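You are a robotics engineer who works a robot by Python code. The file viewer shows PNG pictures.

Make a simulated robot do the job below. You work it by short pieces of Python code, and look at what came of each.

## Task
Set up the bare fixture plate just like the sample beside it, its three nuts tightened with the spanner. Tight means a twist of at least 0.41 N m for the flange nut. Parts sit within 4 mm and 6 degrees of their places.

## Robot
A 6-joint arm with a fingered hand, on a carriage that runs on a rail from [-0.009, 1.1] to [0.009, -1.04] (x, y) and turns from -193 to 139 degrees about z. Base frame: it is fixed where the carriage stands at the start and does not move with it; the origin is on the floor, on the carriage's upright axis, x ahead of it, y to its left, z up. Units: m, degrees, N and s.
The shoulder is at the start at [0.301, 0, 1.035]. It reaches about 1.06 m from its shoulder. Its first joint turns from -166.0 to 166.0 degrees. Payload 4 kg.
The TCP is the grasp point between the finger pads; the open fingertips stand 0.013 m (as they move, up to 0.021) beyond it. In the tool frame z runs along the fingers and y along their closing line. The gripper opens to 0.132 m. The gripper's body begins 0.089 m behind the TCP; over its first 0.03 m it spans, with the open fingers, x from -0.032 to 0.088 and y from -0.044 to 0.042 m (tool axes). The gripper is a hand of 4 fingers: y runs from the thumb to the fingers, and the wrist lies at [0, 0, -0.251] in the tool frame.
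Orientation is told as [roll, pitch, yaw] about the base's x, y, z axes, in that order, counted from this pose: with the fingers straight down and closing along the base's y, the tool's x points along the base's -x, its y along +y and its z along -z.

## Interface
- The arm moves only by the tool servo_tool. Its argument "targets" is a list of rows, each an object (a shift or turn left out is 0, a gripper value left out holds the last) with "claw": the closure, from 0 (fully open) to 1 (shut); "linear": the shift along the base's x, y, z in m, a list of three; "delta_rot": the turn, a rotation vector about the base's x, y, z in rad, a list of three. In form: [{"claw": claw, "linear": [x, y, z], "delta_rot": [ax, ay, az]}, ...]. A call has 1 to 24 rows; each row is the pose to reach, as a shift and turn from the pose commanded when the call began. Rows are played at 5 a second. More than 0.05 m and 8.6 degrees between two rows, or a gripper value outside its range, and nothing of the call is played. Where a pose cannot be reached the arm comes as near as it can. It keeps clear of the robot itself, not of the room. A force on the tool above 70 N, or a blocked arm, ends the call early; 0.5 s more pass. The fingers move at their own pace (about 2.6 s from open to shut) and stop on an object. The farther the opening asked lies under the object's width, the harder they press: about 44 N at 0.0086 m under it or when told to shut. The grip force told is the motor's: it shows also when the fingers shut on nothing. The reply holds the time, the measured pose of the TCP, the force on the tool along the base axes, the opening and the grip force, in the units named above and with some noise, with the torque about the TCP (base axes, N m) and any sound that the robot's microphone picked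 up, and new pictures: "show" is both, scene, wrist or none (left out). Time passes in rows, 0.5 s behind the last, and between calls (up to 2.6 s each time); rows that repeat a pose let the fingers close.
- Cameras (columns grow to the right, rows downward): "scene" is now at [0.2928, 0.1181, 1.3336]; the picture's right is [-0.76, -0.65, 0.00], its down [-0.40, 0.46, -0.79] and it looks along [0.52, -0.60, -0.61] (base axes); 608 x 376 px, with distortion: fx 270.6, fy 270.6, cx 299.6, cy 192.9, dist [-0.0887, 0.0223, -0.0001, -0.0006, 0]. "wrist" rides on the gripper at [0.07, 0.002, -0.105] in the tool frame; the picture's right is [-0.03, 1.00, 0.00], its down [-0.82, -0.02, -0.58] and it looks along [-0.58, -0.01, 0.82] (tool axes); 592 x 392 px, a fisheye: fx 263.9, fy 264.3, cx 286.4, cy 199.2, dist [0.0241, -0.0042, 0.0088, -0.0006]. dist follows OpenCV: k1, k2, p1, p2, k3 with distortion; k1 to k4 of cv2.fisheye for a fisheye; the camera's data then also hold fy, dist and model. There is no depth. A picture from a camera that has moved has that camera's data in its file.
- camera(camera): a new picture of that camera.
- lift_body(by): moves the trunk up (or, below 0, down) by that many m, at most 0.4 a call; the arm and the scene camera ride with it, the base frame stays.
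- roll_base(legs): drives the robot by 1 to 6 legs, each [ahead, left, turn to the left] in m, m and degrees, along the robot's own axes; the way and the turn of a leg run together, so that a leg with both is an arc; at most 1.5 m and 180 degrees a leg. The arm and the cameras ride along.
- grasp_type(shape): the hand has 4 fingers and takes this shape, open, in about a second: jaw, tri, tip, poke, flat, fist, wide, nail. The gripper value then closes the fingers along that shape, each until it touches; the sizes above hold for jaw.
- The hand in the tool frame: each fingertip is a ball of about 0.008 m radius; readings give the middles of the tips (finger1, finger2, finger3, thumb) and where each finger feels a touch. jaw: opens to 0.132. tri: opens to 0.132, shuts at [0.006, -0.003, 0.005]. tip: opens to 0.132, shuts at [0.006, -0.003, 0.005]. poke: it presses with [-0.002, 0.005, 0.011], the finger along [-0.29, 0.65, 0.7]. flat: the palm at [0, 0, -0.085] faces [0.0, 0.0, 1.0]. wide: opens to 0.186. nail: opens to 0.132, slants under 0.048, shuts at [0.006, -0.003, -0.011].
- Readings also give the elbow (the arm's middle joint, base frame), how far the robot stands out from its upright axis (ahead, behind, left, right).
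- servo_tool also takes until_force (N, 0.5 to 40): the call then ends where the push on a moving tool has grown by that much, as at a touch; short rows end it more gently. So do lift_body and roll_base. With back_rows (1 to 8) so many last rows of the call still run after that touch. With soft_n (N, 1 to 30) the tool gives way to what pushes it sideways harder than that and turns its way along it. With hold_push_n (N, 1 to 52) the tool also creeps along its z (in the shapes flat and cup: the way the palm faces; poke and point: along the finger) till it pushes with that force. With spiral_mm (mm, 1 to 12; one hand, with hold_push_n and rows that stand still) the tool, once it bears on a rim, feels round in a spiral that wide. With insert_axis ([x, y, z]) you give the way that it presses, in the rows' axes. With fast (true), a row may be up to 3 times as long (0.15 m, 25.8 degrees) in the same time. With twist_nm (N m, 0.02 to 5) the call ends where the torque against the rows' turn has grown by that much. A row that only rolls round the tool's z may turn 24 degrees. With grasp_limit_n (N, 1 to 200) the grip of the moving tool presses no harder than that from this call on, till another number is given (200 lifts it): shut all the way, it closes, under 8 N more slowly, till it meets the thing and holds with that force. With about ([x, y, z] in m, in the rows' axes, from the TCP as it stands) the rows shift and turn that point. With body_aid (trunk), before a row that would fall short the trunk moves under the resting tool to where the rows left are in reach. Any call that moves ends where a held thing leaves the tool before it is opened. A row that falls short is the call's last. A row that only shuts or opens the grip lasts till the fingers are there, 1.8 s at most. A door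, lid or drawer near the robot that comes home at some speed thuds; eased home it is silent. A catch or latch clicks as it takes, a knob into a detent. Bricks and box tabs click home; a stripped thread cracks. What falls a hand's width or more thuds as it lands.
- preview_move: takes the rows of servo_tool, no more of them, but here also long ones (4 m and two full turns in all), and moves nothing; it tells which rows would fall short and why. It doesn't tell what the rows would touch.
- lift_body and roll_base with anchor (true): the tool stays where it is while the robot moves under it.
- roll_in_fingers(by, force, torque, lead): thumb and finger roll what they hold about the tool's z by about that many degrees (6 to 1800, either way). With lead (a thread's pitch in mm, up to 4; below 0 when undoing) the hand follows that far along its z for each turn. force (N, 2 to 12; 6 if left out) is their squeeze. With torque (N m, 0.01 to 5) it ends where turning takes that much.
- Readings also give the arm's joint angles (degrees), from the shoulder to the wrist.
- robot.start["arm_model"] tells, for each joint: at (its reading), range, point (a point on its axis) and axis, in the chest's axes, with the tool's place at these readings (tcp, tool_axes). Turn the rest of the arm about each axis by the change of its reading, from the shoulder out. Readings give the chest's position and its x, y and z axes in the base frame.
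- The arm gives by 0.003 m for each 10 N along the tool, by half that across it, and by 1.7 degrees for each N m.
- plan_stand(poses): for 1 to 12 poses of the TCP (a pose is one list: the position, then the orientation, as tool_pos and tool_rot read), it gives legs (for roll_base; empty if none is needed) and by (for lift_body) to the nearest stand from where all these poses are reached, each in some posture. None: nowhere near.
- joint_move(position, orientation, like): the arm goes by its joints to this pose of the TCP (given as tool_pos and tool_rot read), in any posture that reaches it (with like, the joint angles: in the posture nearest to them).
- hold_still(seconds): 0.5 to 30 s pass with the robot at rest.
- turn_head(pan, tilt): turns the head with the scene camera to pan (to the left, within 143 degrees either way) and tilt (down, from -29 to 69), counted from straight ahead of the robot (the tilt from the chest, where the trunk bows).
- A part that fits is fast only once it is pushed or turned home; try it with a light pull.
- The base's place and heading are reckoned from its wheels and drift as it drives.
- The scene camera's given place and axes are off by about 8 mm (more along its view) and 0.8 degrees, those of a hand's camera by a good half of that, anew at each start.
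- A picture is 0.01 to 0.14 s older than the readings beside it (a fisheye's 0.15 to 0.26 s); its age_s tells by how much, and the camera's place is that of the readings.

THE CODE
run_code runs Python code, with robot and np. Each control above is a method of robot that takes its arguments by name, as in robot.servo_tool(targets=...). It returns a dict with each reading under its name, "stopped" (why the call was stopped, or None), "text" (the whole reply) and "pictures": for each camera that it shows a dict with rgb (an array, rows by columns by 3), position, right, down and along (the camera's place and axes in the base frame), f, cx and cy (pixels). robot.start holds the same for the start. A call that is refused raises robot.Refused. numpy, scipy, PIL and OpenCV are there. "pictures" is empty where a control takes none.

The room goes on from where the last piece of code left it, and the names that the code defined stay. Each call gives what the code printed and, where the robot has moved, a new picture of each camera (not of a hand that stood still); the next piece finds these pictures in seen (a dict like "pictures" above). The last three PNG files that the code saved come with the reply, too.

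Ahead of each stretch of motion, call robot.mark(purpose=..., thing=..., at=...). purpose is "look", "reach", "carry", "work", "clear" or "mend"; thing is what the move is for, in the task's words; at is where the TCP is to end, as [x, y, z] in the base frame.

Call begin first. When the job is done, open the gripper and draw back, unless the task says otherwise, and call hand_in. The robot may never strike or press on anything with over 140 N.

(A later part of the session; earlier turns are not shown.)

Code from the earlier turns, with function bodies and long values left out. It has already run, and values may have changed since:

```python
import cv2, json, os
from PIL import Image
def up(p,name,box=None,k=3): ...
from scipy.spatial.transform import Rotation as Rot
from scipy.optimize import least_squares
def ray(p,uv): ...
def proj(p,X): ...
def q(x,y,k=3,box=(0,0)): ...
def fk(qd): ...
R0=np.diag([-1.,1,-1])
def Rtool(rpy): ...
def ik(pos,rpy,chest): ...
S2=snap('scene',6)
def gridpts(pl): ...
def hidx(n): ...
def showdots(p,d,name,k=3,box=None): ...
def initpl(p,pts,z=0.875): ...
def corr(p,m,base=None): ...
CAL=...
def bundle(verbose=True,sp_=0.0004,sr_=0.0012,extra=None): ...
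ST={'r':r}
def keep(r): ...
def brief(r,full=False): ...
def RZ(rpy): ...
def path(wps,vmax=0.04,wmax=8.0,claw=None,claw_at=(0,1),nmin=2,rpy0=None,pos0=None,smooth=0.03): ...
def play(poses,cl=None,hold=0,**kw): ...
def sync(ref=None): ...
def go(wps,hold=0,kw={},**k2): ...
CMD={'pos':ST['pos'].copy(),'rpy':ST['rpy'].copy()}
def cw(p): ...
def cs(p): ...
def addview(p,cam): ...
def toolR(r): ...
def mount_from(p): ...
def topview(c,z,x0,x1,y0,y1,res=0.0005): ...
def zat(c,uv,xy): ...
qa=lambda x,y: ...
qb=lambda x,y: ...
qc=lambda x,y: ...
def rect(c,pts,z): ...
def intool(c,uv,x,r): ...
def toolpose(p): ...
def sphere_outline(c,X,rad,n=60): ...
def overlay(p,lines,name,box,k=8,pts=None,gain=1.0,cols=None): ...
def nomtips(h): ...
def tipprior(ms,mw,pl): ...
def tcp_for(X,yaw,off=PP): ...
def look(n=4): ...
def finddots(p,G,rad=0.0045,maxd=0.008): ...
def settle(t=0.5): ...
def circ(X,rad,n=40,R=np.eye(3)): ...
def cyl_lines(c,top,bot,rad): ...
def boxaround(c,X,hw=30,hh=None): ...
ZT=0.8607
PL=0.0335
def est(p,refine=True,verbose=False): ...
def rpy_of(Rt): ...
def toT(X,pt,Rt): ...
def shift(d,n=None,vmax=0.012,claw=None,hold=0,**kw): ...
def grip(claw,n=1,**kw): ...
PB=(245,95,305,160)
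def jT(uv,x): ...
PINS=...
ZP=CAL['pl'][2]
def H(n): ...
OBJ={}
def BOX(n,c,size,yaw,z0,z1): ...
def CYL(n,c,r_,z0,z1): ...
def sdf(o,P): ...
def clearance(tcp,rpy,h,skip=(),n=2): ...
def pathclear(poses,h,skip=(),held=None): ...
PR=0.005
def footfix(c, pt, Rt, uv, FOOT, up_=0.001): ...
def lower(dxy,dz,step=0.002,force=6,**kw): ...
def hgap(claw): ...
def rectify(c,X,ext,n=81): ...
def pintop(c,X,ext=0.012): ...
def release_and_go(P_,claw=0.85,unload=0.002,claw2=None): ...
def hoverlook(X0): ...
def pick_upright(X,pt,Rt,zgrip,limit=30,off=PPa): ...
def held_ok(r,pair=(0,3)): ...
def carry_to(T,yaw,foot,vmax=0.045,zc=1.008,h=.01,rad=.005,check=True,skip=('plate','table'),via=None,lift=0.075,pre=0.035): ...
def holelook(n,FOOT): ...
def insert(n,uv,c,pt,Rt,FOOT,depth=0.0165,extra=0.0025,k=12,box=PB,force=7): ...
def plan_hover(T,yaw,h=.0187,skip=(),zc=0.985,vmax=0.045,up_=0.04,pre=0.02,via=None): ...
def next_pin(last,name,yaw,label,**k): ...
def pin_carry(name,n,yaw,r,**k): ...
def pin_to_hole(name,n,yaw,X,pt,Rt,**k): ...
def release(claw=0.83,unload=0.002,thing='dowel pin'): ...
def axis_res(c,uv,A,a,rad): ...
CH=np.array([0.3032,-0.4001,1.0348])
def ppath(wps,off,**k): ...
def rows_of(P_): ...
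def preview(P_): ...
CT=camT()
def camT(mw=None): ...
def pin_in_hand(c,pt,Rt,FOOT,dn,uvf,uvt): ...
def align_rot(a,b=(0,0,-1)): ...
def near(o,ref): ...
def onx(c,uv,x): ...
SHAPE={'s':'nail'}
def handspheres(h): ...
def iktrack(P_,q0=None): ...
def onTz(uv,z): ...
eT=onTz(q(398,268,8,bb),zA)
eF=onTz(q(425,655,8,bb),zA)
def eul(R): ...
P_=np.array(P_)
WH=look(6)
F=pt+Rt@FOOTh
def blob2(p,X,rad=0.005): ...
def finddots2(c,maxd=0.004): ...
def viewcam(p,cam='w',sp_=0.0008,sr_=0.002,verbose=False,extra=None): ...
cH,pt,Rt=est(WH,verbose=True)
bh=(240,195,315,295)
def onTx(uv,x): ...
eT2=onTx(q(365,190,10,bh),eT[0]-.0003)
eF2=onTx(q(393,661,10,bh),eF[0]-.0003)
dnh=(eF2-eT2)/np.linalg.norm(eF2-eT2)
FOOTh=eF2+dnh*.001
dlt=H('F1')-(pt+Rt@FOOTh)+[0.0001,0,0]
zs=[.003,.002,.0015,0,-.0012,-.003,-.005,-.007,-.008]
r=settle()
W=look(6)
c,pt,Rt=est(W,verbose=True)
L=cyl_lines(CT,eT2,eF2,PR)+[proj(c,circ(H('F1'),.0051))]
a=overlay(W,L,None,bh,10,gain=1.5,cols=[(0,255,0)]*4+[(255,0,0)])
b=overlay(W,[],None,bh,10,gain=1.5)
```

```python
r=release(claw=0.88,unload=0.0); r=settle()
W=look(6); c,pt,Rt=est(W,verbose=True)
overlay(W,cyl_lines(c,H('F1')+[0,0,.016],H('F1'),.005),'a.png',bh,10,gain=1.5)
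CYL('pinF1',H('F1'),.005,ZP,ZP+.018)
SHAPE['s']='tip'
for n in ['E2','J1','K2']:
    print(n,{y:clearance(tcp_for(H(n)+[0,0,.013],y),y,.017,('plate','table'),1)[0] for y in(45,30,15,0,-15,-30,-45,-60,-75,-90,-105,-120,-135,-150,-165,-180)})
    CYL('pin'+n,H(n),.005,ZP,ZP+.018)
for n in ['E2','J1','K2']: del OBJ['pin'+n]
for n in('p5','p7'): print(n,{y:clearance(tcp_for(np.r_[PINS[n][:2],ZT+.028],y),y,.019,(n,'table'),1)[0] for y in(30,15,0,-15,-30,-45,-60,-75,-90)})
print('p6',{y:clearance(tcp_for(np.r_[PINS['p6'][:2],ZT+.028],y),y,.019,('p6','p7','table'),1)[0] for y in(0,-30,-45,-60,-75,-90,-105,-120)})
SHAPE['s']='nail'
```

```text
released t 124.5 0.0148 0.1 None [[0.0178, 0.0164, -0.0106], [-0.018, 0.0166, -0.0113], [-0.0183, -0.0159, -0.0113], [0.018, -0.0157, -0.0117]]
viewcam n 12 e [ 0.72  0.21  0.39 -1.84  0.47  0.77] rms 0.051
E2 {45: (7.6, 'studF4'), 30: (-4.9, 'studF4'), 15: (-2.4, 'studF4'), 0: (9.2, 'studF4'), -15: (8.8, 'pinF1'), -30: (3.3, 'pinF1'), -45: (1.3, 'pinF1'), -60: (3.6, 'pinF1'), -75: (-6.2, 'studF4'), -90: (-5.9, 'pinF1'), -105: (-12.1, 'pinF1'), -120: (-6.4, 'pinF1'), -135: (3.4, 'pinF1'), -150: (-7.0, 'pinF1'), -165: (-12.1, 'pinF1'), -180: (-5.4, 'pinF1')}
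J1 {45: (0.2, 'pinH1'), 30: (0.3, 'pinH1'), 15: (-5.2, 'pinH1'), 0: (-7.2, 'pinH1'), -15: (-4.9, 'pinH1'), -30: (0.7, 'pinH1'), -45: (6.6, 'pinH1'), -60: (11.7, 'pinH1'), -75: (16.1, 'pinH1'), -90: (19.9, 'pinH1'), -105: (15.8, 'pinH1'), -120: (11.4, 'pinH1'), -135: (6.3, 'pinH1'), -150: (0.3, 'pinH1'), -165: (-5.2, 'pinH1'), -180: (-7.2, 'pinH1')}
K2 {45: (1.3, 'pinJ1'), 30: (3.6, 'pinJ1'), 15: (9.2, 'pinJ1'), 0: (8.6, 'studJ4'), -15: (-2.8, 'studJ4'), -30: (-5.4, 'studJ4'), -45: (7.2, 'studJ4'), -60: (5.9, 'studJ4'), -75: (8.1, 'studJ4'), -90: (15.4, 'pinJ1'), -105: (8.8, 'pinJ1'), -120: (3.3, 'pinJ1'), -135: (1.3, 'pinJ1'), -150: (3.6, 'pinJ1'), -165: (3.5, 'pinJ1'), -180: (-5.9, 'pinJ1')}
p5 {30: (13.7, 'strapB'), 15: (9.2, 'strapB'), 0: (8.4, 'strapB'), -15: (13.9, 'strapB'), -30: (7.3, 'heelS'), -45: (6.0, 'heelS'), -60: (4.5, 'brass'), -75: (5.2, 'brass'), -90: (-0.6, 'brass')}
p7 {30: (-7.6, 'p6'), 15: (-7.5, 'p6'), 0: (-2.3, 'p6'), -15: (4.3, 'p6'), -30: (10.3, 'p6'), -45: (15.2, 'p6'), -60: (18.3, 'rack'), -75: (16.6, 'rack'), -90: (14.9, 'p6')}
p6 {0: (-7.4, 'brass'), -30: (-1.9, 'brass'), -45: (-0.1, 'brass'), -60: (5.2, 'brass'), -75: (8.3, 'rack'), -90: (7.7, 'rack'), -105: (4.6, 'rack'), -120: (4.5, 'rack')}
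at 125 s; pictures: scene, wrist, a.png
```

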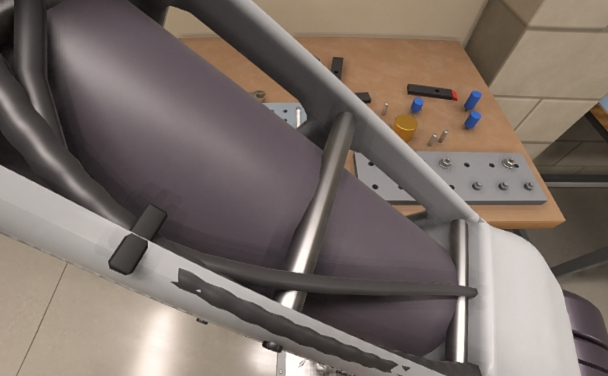

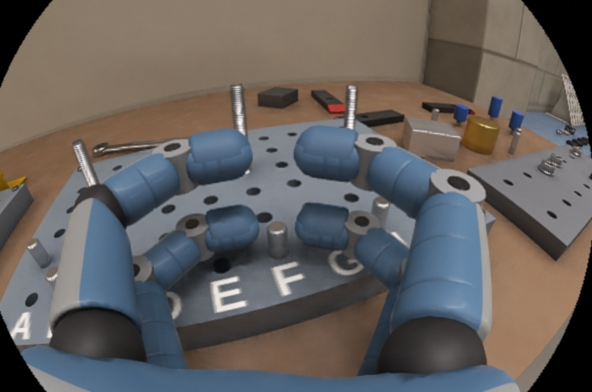

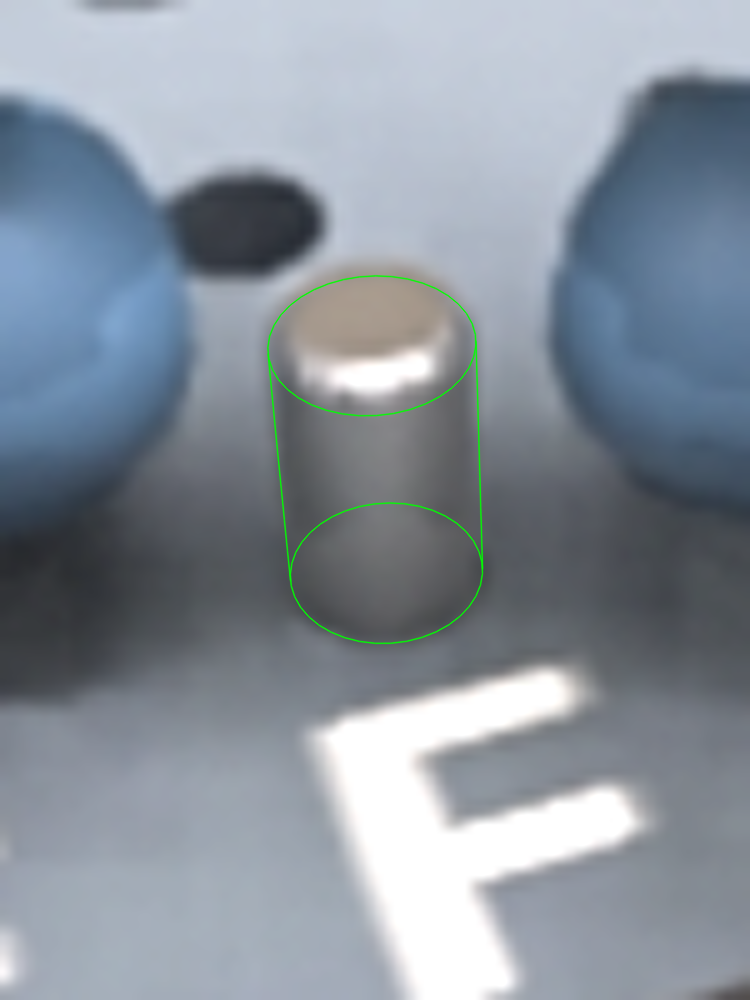

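```python
def jblend(wps_pos,oend,n,off=np.zeros(3),delay=0.12):
    """orientation by joint blending, position along a polyline of the tool point off"""
    x0=np.array(ST['r']['joint angles'])[[0,1,3,4,5,6]]; Rend=Rtool(oend); pend=np.array(wps_pos[-1])-Rend@off
    qe=ik(pend,oend,CH)[0]; f0=CMD['pos']+Rtool(CMD['rpy'])@off
    pp,_=path([(w,0) for w in wps_pos],pos0=f0,rpy0=np.zeros(3),vmax=0.002,smooth=0.04); pp=np.vstack([f0,pp[:,:3]]); L=np.r_[0,np.cumsum(np.linalg.norm(np.diff(pp,axis=0),axis=1))]; L/=L[-1]
    sN=np.linspace(0,1,n+1)[1:]; sp=0.4*sN+0.6*(sN*sN*(3-2*sN)); so=np.clip((sN-delay)/(1-delay),0,1); so=0.75*so+0.25*so*so*(3-2*so)
    R00=Rtool(CMD['rpy']); Rs=[fk(np.insert(x0+(qe-x0)*s_,2,0))[1] for s_ in np.r_[0,so]]
    f0R=Rot.from_matrix(R00@Rs[0].T).as_rotvec(); f1R=Rot.from_matrix(Rend@Rs[-1].T).as_rotvec(); out=[]
    for a,b,R in zip(sp,so,Rs[1:]):
        R=Rot.from_rotvec(f0R*(1-b)+f1R*b).as_matrix()@R; f=np.array([np.interp(a,L,pp[:,k]) for k in range(3)]); out.append(np.r_[f-R@off,eul(R)])
    return np.array(out)
X=PINS['p5']; T=tcp_for(np.r_[X[:2],ZT+PL+0.013],-12)
P_=jblend([CMD['pos']+[-0.01,0,0.07],[0.72,-0.25,1.02],T+[-0.02,0.03,0.075]],[0,0,-12],18)
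print(max(np.degrees((RZ(a[3:])*RZ(b[3:]).inv()).magnitude()) for a,b in zip(P_[:-1],P_[1:])),np.linalg.norm(np.diff(P_[:,:3],axis=0),axis=1).max())
print([clearance(P[:3],P[3:],.016,(),1)[0] for P in P_]); print(iktrack(P_)[::3]); preview(P_)
```

```text
12.82691547590771 0.027297448951720562
[(8.7, 'pinF1'), (20.9, 'pinF1'), (37.3, 'pinF1'), (55.5, 'pinF1'), (65.7, 'studF4'), (53.7, 'studF4'), (54.9, 'studF4'), (58.2, 'studJ4'), (54.9, 'studJ4'), (53.0, 'studJ4'), (51.1, 'studJ4'), (56.4, 'studJ4'), (70.4, 'studJ4'), (91.1, 'studJ4'), (98.5, 'alu'), (100.7, 'alu'), (98.1, 'p5'), (95.4, 'p5')]
[[ -73.   45.  134.  -89.   90.  -91.]
 [ -72.   37.  127.  -75.   90.  -99.]
 [ -58.   32.  115.  -57.   91. -100.]
 [ -41.   28.  105.  -41.   88.  -95.]
 [ -23.   26.   99.  -24.   80.  -88.]
 [  -8.   23.  100.   -9.   66.  -80.]]
every row is in reach
fingertips at the last pose, as now bent (base frame): [[0.802, -0.367, 0.997], [0.837, -0.374, 0.998], [0.83, -0.406, 0.998], [0.795, -0.398, 0.998]]
at 125 s; pictures: scene, wrist
```

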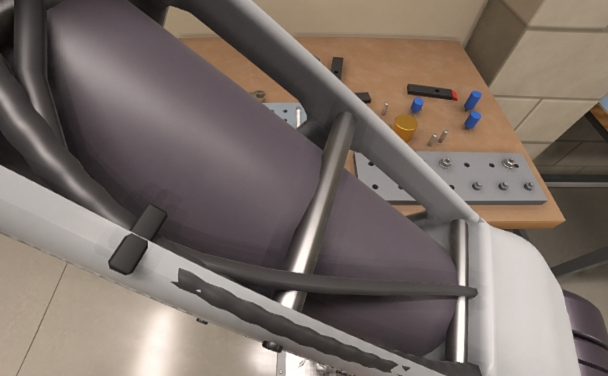

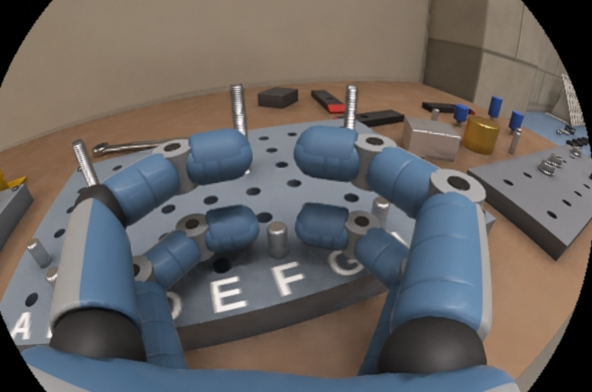

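```python
def resample(Pd,vmax=0.04,wmax=8.3):
    Pd=np.vstack([np.r_[CMD['pos'],CMD['rpy']],Pd]); Rr=RZ(Pd[:,3:]); ang=np.degrees((Rr[1:]*Rr[:-1].inv()).magnitude())
    L=np.r_[0,np.cumsum(np.maximum(np.linalg.norm(np.diff(Pd[:,:3],axis=0),axis=1)/vmax,ang/wmax)+1e-9)]
    n=int(np.ceil(L[-1]+1.7)); w=np.ones(n); w[:2]=[.4,.75]; w[-2:]=[.75,.4]; sN=np.cumsum(w)/w.sum()*L[-1]; sN[-1]=L[-1]
    from scipy.spatial.transform import Slerp
    R2=Slerp(L,Rr)(sN)
    return np.array([np.r_[[np.interp(s_,L,Pd[:,k]) for k in range(3)],eul(R.as_matrix()@R0)] for s_,R in zip(sN,R2)])
P_=resample(jblend([CMD['pos']+[-0.01,0,0.07],[0.72,-0.25,1.02],T+[-0.02,0.03,0.075]],[0,0,-12],150),vmax=0.025)
print(len(P_),min(clearance(P[:3],P[3:],.016,(),1)[0] for P in P_))
robot.mark(purpose='reach',thing='dowel pin beside the brass part',at=list(T-[0,0,.02]))
r=play(P_); brief(r,1); CMD['rpy']=np.array([0,0,-12.])
r=keep(robot.grasp_type(shape='tip')); SHAPE['s']='tip'
P_,cl=path([(T+[0,0,0.03],-12),(T+[0,0,0.012],-12)],vmax=0.008,claw=0.83,smooth=0.02); print(len(P_))
r=play(P_,cl,0); brief(r)
r=go([(T,-12)],vmax=0.01); r=settle(); brief(r)
W,c,pt,Rt,X=hoverlook(PINS['p5'])
```

```text
25 (8.2, 'pinF1')
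t 130.9 | stopped None | tool_pos [0.8162, -0.3872, 0.9873] | tool_rot [-0.1, 0.3, -11.9] | ft_force [0.6, -0.3, -0.3] | wrist_torque [-0.05, -0.01, 0.02] | gripper_width 0.015 | finger_force 0.1
    {"joints allow a turn about the tool's z of": [250.0, -90.0]}
    tips [[0.0178, 0.0164, -0.0106], [-0.018, 0.0166, -0.0113], [-0.0183, -0.0159, -0.0113], [0.018, -0.0157, -0.0117]] q [-1.8, 20.0, 0.0, 104.8, 0.0, 55.5, -76.3]
12
t 134.6 | stopped None | tool_pos [0.8368, -0.4161, 0.9236] | tool_rot [-0.1, 0.4, -11.8] | ft_force [-0.1, 0.2, -0.5] | wrist_torque [0.01, 0.0, -0.01] | gripper_width 0.0233 | finger_force 0.0
    {"joints allow a turn about the tool's z of": [250.0, -90.0]}
t 136.3 | stopped None | tool_pos [0.8369, -0.4164, 0.9131] | tool_rot [-0.1, 0.3, -11.8] | ft_force [0.2, 0.6, 0.7] | wrist_torque [0.0, -0.01, -0.02] | gripper_width 0.0229 | finger_force 0.0
    {'mean force': [0.19, -0.15, 0.21]}
pin [ 0.8205 -0.4113  0.8925] r 0.00457 moved [2.1 0.5]
at 136 s; pictures: scene, wrist, a.png
```

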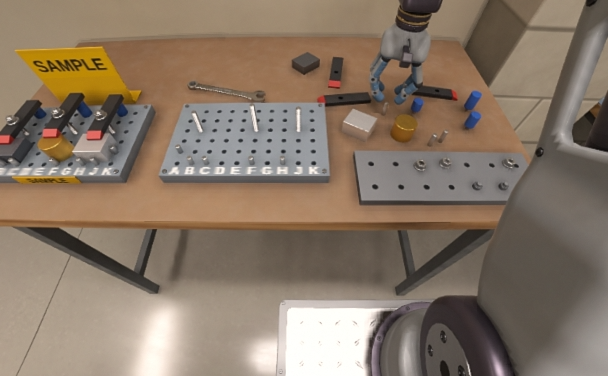

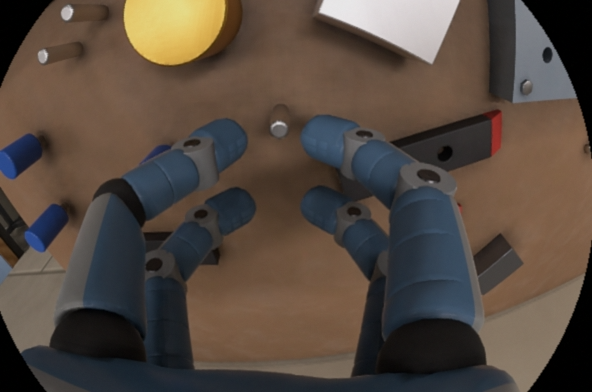

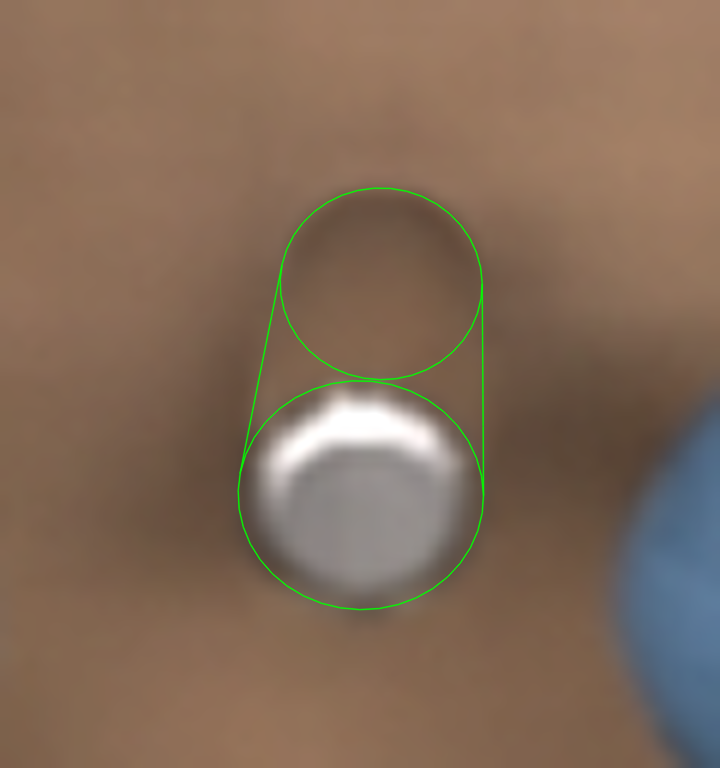

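```python
W,c,pt,Rt,FOOT=pin_to_hole('p5','E2',-6,X,pt,Rt,pre=0.06)
```

```text
t 139.0 | stopped None | tool_pos [0.8373, -0.4151, 0.8931] | tool_rot [-0.1, 0.3, -11.8] | ft_force [0.3, 0.9, 0.4] | wrist_torque [-0.01, 0.01, 0.03] | gripper_width 0.0026 | finger_force 30.4
    {'mean force': [0.03, 0.02, 0.16], 'touch': [[0.0196, 0.0047, 0.0062], None, None, [0.0182, -0.0053, 0.0047]], "joints allow a turn about the tool's z of": [250.0, -90.0]}
rows 14 [(11.8, 'studF4'), (12.8, 'studF4'), (15.3, 'studF4')]
t 142.7 | stopped None | tool_pos [0.693, -0.0916, 0.9218] | tool_rot [0.1, -0.1, -6.1] | ft_force [0.2, 0.2, -0.2] | wrist_torque [0.02, 0.02, 0.01] | gripper_width 0.0035 | finger_force 29.7
    {'mean force': [0.46, -0.34, -0.38], 'touch': [[0.0189, 0.0048, 0.0044], None, None, [0.0177, -0.0045, 0.0045]]}
viewcam n 20 e [-1.03 -1.83  0.9  -1.75 -0.16  0.9 ] rms 0.18
foot-hole mm [ 0.39 -0.65  3.31] [ 0.0795 -0.2057 -6.0731]
at 143 s; pictures: scene, wrist, a.png
```

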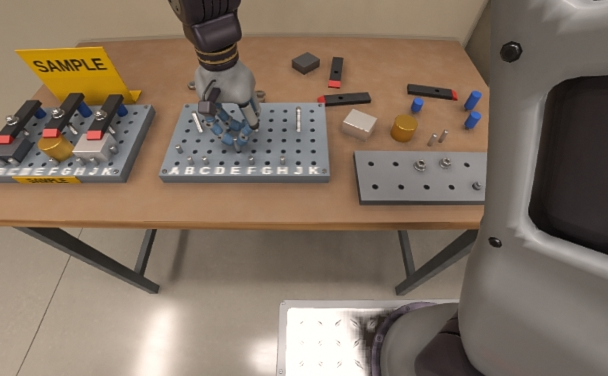

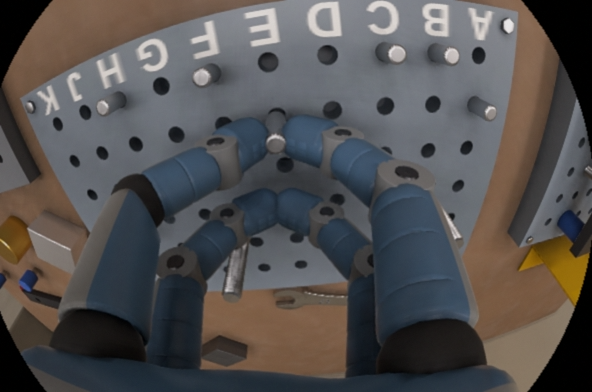

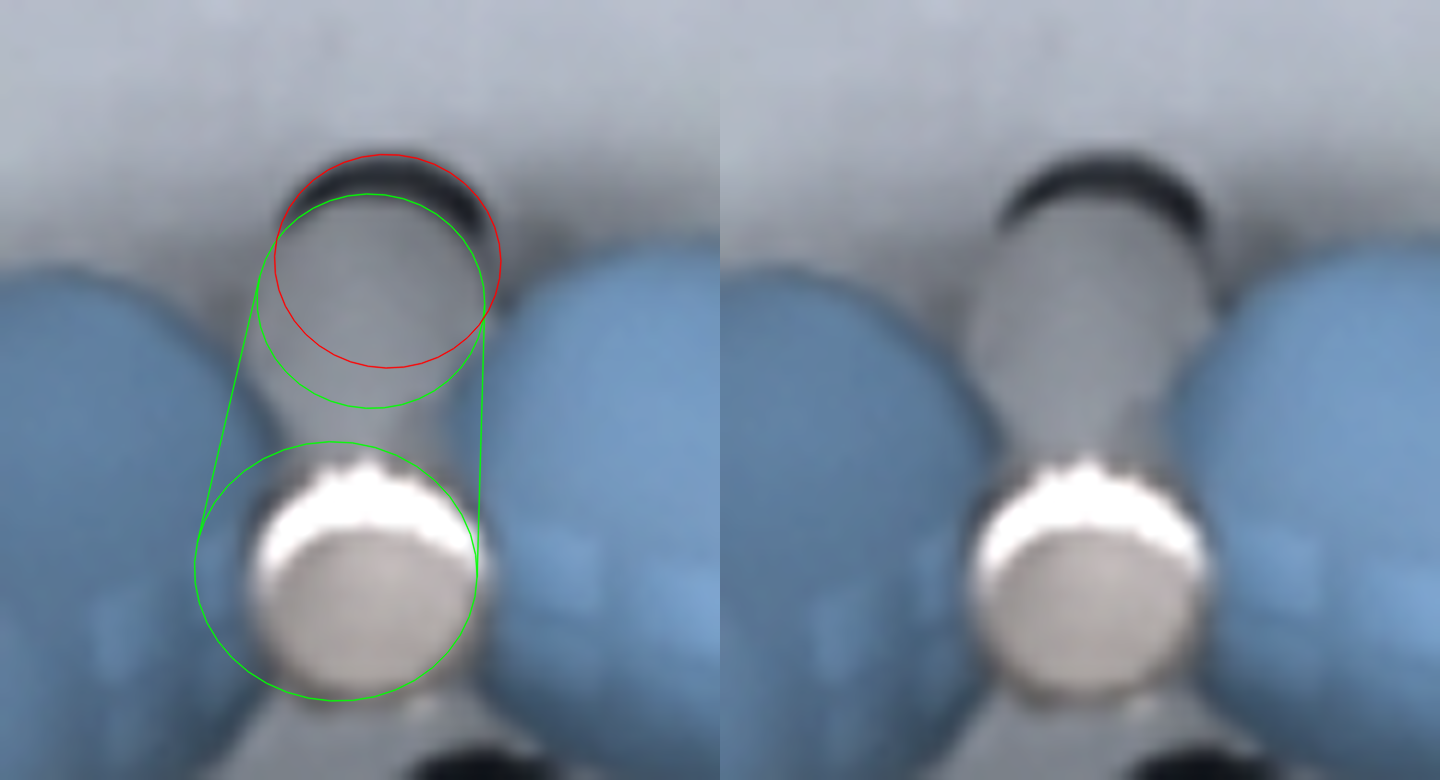

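```python
def finish_pin(n,uv,c,pt,Rt,FOOT):
    r,e,F=insert(n,uv,c,pt,Rt,FOOT,depth=0.0155,extra=0.002); assert e[2]<-0.014
    r=release(claw=0.85,unload=0.002); 
    W=look(3); c,pt,Rt=est(W); overlay(W,cyl_lines(c,H(n)+[0,0,.0168],H(n),.005),'b.png',PB,8,gain=1.4)
    CYL('pin'+n,H(n),.005,ZP,ZP+.018)
    assert r.get('touch') is None
def goto_pin(last,name,yaw,label,**k):
    X=PINS[name]; T=tcp_for(np.r_[X[:2],ZT+PL+0.013],yaw)
    P_=plan_hover(T,yaw,skip=('pin'+last,),**k)
    robot.mark(purpose='reach',thing=label,at=list(T-[0,0,.02]))
    r=play(P_,[None]*4+[0.82]*(len(P_)-4)); r=settle(); brief(r)
    return hoverlook(X)
finish_pin('E2',(379,304),c,pt,Rt,FOOT)
W,c,pt,Rt,X=goto_pin('E2','p7',-70,'seventh dowel pin',up_=0.065,zc=0.99)
```

```text
foot [ 0.018  -0.0005  0.033 ] shift [-0.54  0.29 -3.31]
t 145.4 | stopped None | tool_pos [0.6936, -0.0912, 0.9008] | tool_rot [0.1, -0.1, -6.1] | ft_force [0.8, 0.7, 1.0] | wrist_torque [0.02, 0.04, -0.02] | gripper_width 0.0035 | finger_force 30.0
    {'mean force': [0.53, 0.0, 0.13], 'touch': [[0.0192, 0.0043, 0.0046], None, None, [0.0186, -0.0046, 0.0041]], "joints allow a turn about the tool's z of": [210.0, -120.0]}
foot-hole mm [ -0.04  -0.02 -17.15]
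released t 147.0 0.0203 0.1 None [[0.0178, 0.0186, 0.0047], [-0.0181, 0.017, 0.0053], [-0.0183, -0.0174, 0.0046], [0.0184, -0.0183, 0.0049]]
rows 15 [(9.4, 'p7'), (12.6, 'p7'), (12.7, 'studF4')] q4 109.3 120.8 q7 -45.6 -35.4
t 151.0 | stopped None | tool_pos [0.7394, -0.5448, 0.9126] | tool_rot [0.0, 0.0, -70.0] | ft_force [-0.3, -0.7, 0.6] | wrist_torque [0.01, 0.03, -0.01] | gripper_width 0.0249 | finger_force 0.0
    {'mean force': [0.06, -0.07, 0.09]}
pin [ 0.7338 -0.5283  0.8925] r 0.00467 moved [ 0.9 -0.7]
at 151 s; pictures: scene, wrist, b.png, a.png
```

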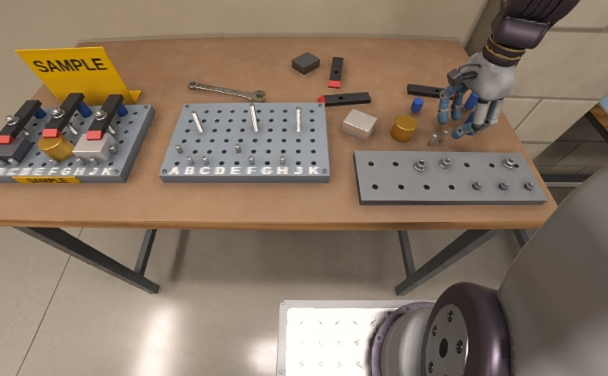

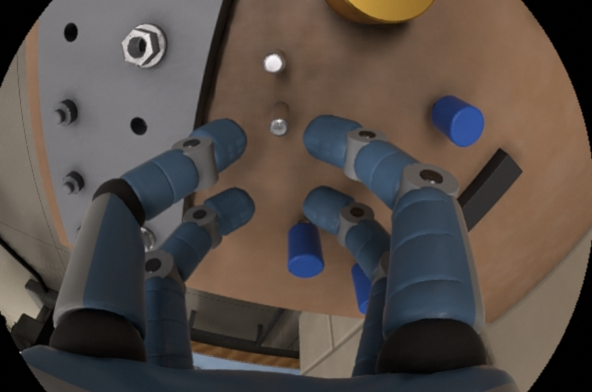

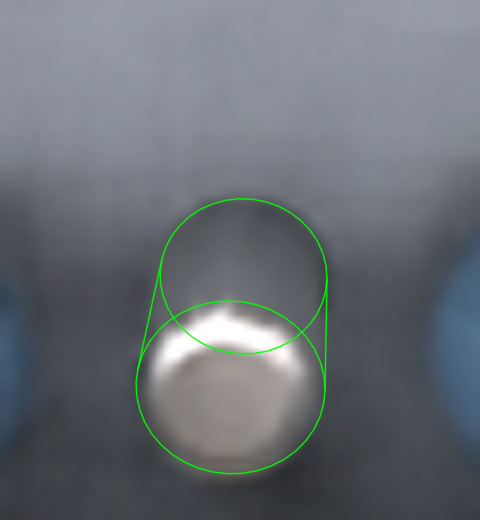

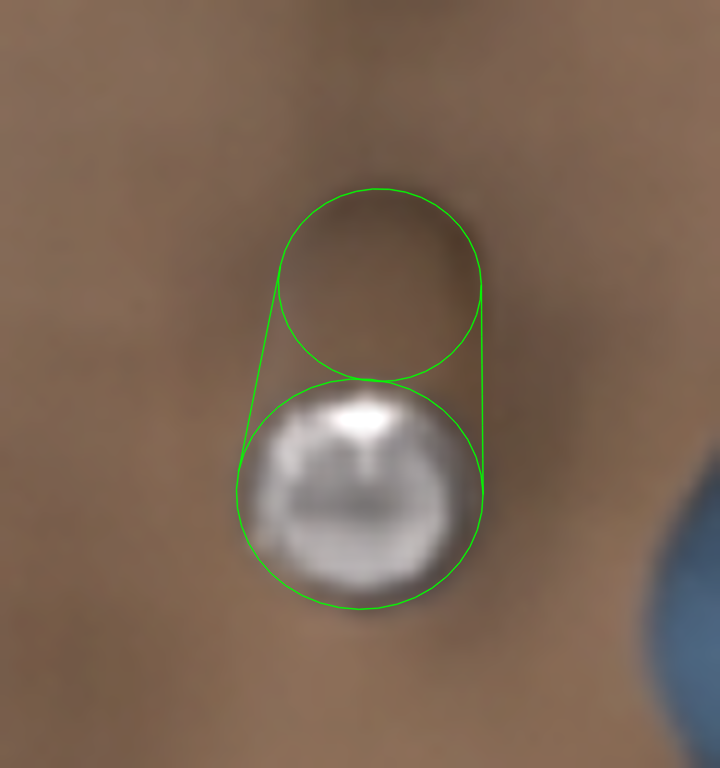

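```python
WN=W; cN=c
W,c,pt,Rt,FOOT=pin_to_hole('p7','J1',-88,X,pt,Rt,zc=0.985,lift=0.06)
```

```text
t 153.6 | stopped None | tool_pos [0.7397, -0.5443, 0.8934] | tool_rot [0.0, 0.1, -70.0] | ft_force [0.4, -0.3, -0.3] | wrist_torque [0.03, -0.03, 0.0] | gripper_width 0.0039 | finger_force 4.5
    {'mean force': [-0.02, -0.01, 0.18], "joints allow a turn about the tool's z of": [210.0, -130.0]}
rows 12 [(17.1, 'p6'), (17.2, 'p6'), (18.0, 'p6')]
t 157.5 | stopped None | tool_pos [0.6476, -0.2288, 0.9229] | tool_rot [-0.1, 0.1, -87.7] | ft_force [-0.5, -0.2, -0.2] | wrist_torque [-0.03, 0.01, 0.03] | gripper_width 0.0034 | finger_force 30.5
    {'mean force': [-0.12, -0.11, 0.21], 'touch': [[0.0189, 0.0059, 0.0038], None, None, [0.0183, -0.0036, 0.0039]]}
viewcam n 12 e [-0.22  0.79  0.31 -1.1  -0.68  0.16] rms 0.031
foot-hole mm [ 0.4  -0.01  3.95] [ -0.1014  -0.0203 -87.7096]
at 157 s; pictures: scene, wrist, a.png
```

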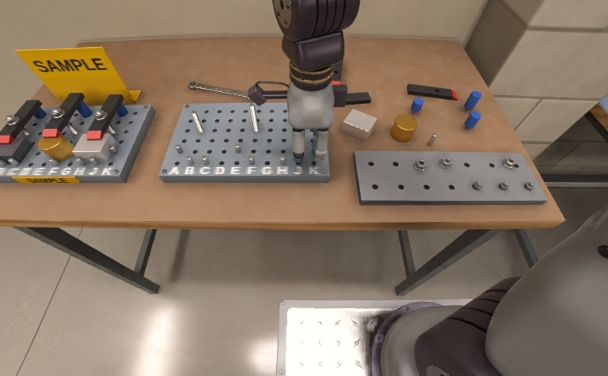

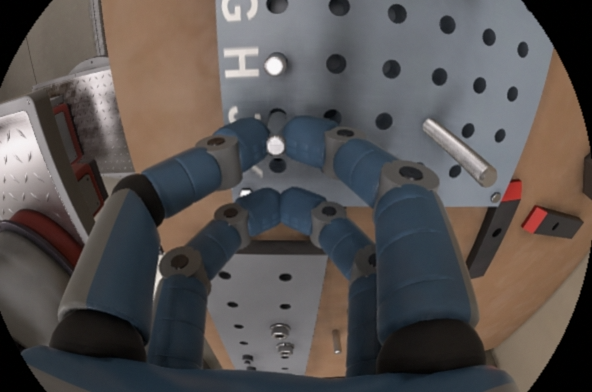

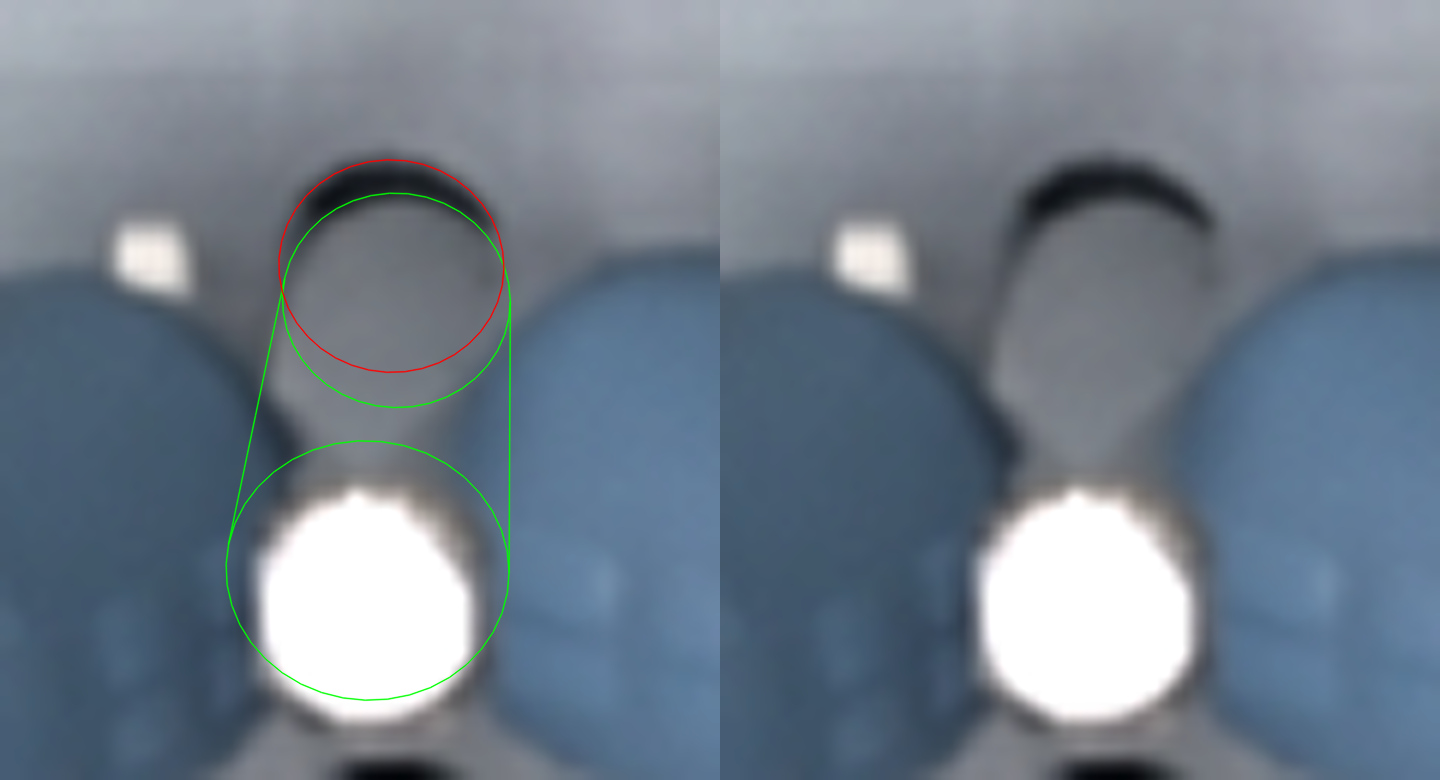

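```python
finish_pin('J1',(402,308),c,pt,Rt,FOOT)
W,c,pt,Rt,X=goto_pin('J1','p6',-80,'last dowel pin',up_=0.04,zc=0.965)
```

```text
foot [0.0178 0.0005 0.033 ] shift [-0.68  0.33 -3.95]
t 160.2 | stopped None | tool_pos [0.6471, -0.2271, 0.9011] | tool_rot [-0.1, 0.1, -87.7] | ft_force [0.1, 0.1, -0.1] | wrist_torque [0.0, 0.01, -0.06] | gripper_width 0.0034 | finger_force 29.8
    {'mean force': [0.29, -0.04, 0.53], 'touch': [[0.0189, 0.0067, 0.0045], None, None, [0.018, -0.0038, 0.0035]], "joints allow a turn about the tool's z of": [140.0, -190.0]}
foot-hole mm [  0.14  -0.35 -17.41]
released t 161.9 0.0192 0.1 None [[0.0185, 0.0174, 0.0065], [-0.0185, 0.0168, 0.0046], [-0.0179, -0.0171, 0.0054], [0.0191, -0.0179, 0.0057]]
rows 11 [(9.4, 'p6'), (12.5, 'p6'), (15.8, 'p6')] q4 122.8 131.2 q7 -25.5 24.6
t 165.1 | stopped None | tool_pos [0.723, -0.5176, 0.9137] | tool_rot [0.0, 0.1, -79.9] | ft_force [-0.5, 0.6, 0.2] | wrist_torque [-0.01, 0.03, -0.01] | gripper_width 0.0234 | finger_force 0.1
    {'mean force': [0.38, -0.22, -0.08]}
pin [ 0.7233 -0.5006  0.8925] r 0.00467 moved [ 2.5 -1.6]
at 165 s; pictures: scene, wrist, b.png, a.png
```

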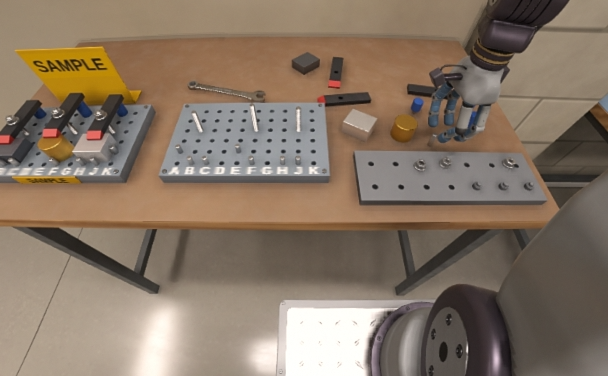

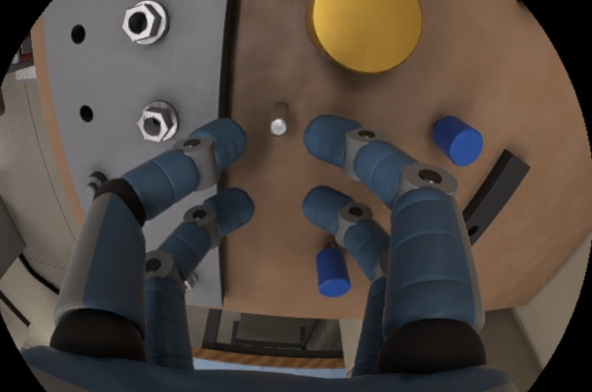

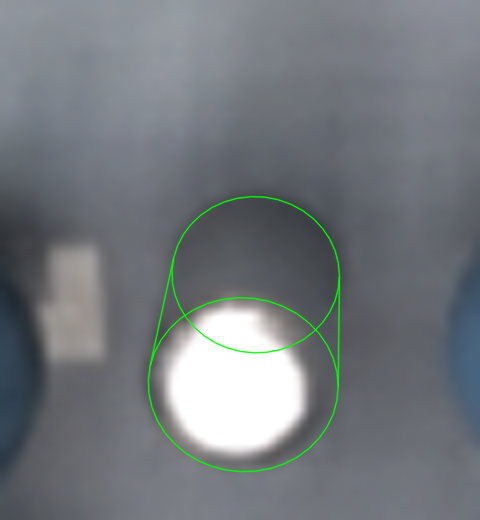

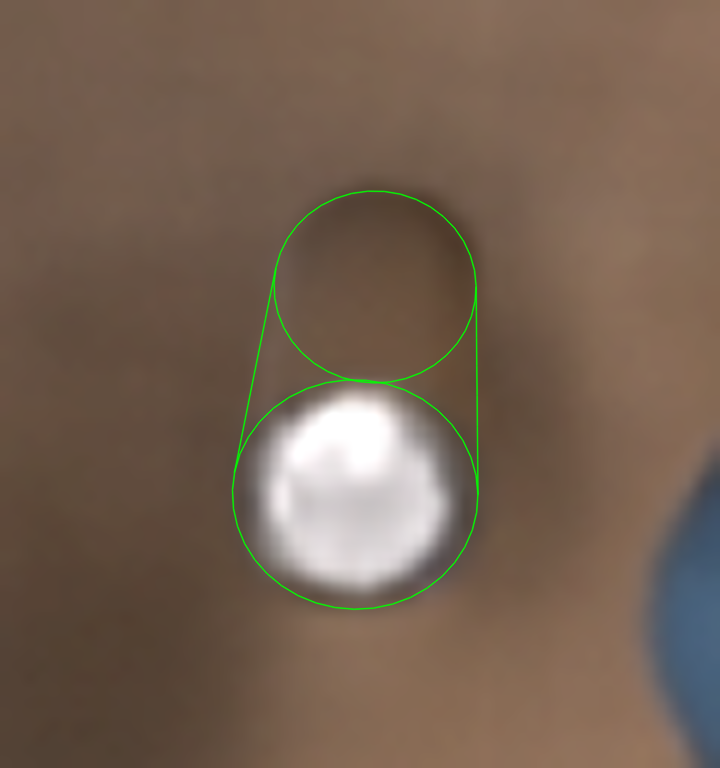

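```python
WN2=look(8); cN2=cw(WN2)
W,c,pt,Rt,FOOT=pin_to_hole('p6','K2',-90,X,pt,Rt,zc=0.985,lift=0.06)
```

```text
t 167.7 | stopped None | tool_pos [0.7261, -0.5167, 0.8935] | tool_rot [0.0, 0.2, -79.9] | ft_force [0.1, -0.2, -0.3] | wrist_torque [0.02, 0.02, 0.0] | gripper_width 0.0037 | finger_force 30.0
    {'mean force': [0.07, -0.37, 0.17], 'touch': [[0.0185, 0.0056, 0.0054], None, None, [0.019, -0.0046, 0.005]], "joints allow a turn about the tool's z of": [190.0, -140.0]}
rows 11 [(16.7, 'rack'), (19.0, 'brass'), (20.6, 'brass')]
t 170.8 | stopped None | tool_pos [0.6776, -0.2581, 0.9253] | tool_rot [0.1, 0.0, -89.7] | ft_force [0.8, 0.3, -0.1] | wrist_torque [0.02, 0.01, 0.02] | gripper_width 0.0045 | finger_force 30.1
    {'mean force': [-0.41, -0.19, 0.17], 'touch': [[0.0182, 0.005, 0.0044], None, None, [0.0186, -0.005, 0.0048]]}
viewcam n 8 e [-0.04  0.35 -0.13 -0.79  0.37  1.48] rms 0.218
foot-hole mm [ 1.05 -1.37  5.1 ] [  0.0653  -0.0823 -89.6395]
at 171 s; pictures: scene, wrist, a.png
```

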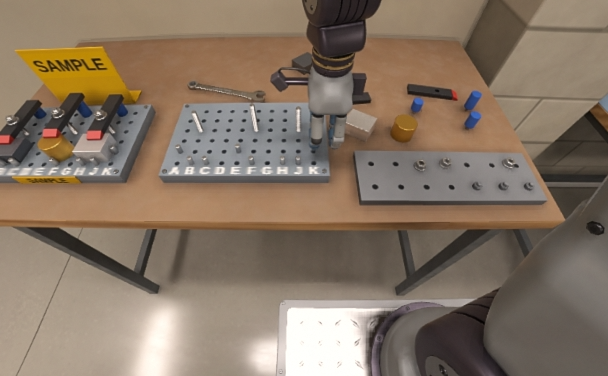

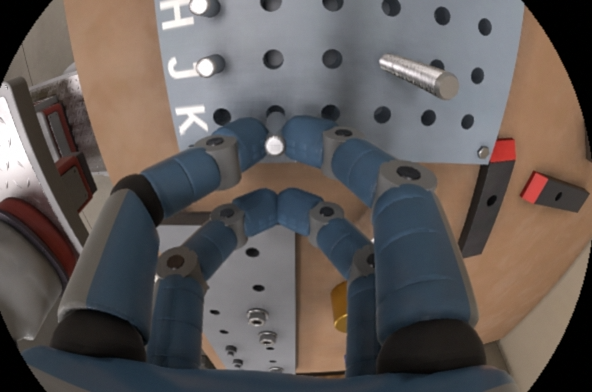

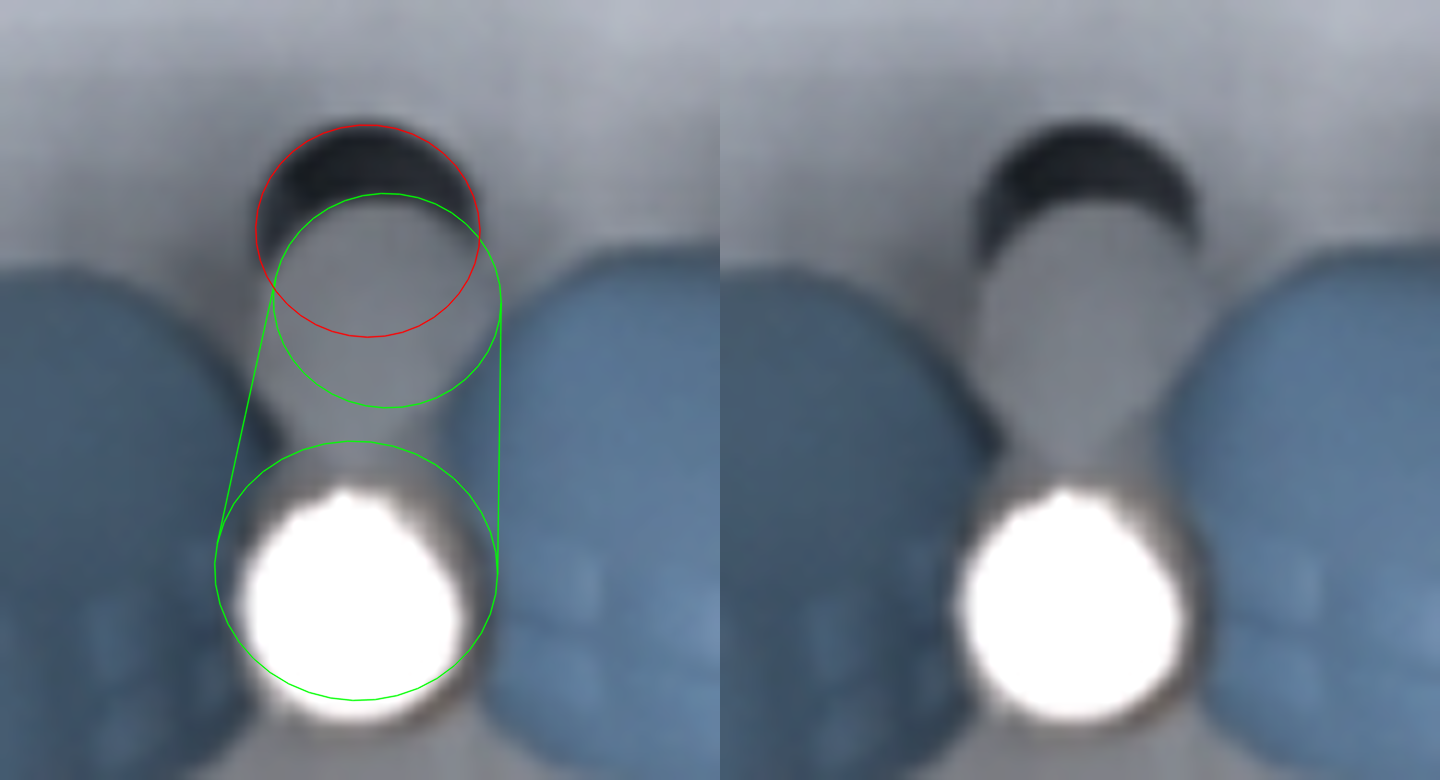

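```python
finish_pin('K2',(380,308),c,pt,Rt,FOOT)
up(WH,'a.png',(435,90,535,175),14)
up(S2,'c.png',(0,85,160,185),10)
```

```text
foot [ 0.0178 -0.0005  0.033 ] shift [-0.75  1.67 -5.1 ]
t 173.5 | stopped None | tool_pos [0.6766, -0.2571, 0.9006] | tool_rot [0.1, 0.0, -89.7] | ft_force [0.4, -2.0, -0.1] | wrist_torque [-0.03, -0.03, -0.02] | gripper_width 0.0045 | finger_force 30.0
    {'mean force': [0.13, -0.79, 0.08], 'touch': [[0.0186, 0.0052, 0.0036], None, None, [0.0189, -0.0056, 0.0037]], "joints allow a turn about the tool's z of": [150.0, -190.0]}
foot-hole mm [ -0.19   0.46 -17.97]
released t 175.0 0.0199 0.2 None [[0.0184, 0.0175, 0.0052], [-0.0172, 0.017, 0.0053], [-0.0179, -0.0175, 0.0051], [0.019, -0.018, 0.0044]]
at 175 s; pictures: scene, wrist, b.png, a.png, c.png
```

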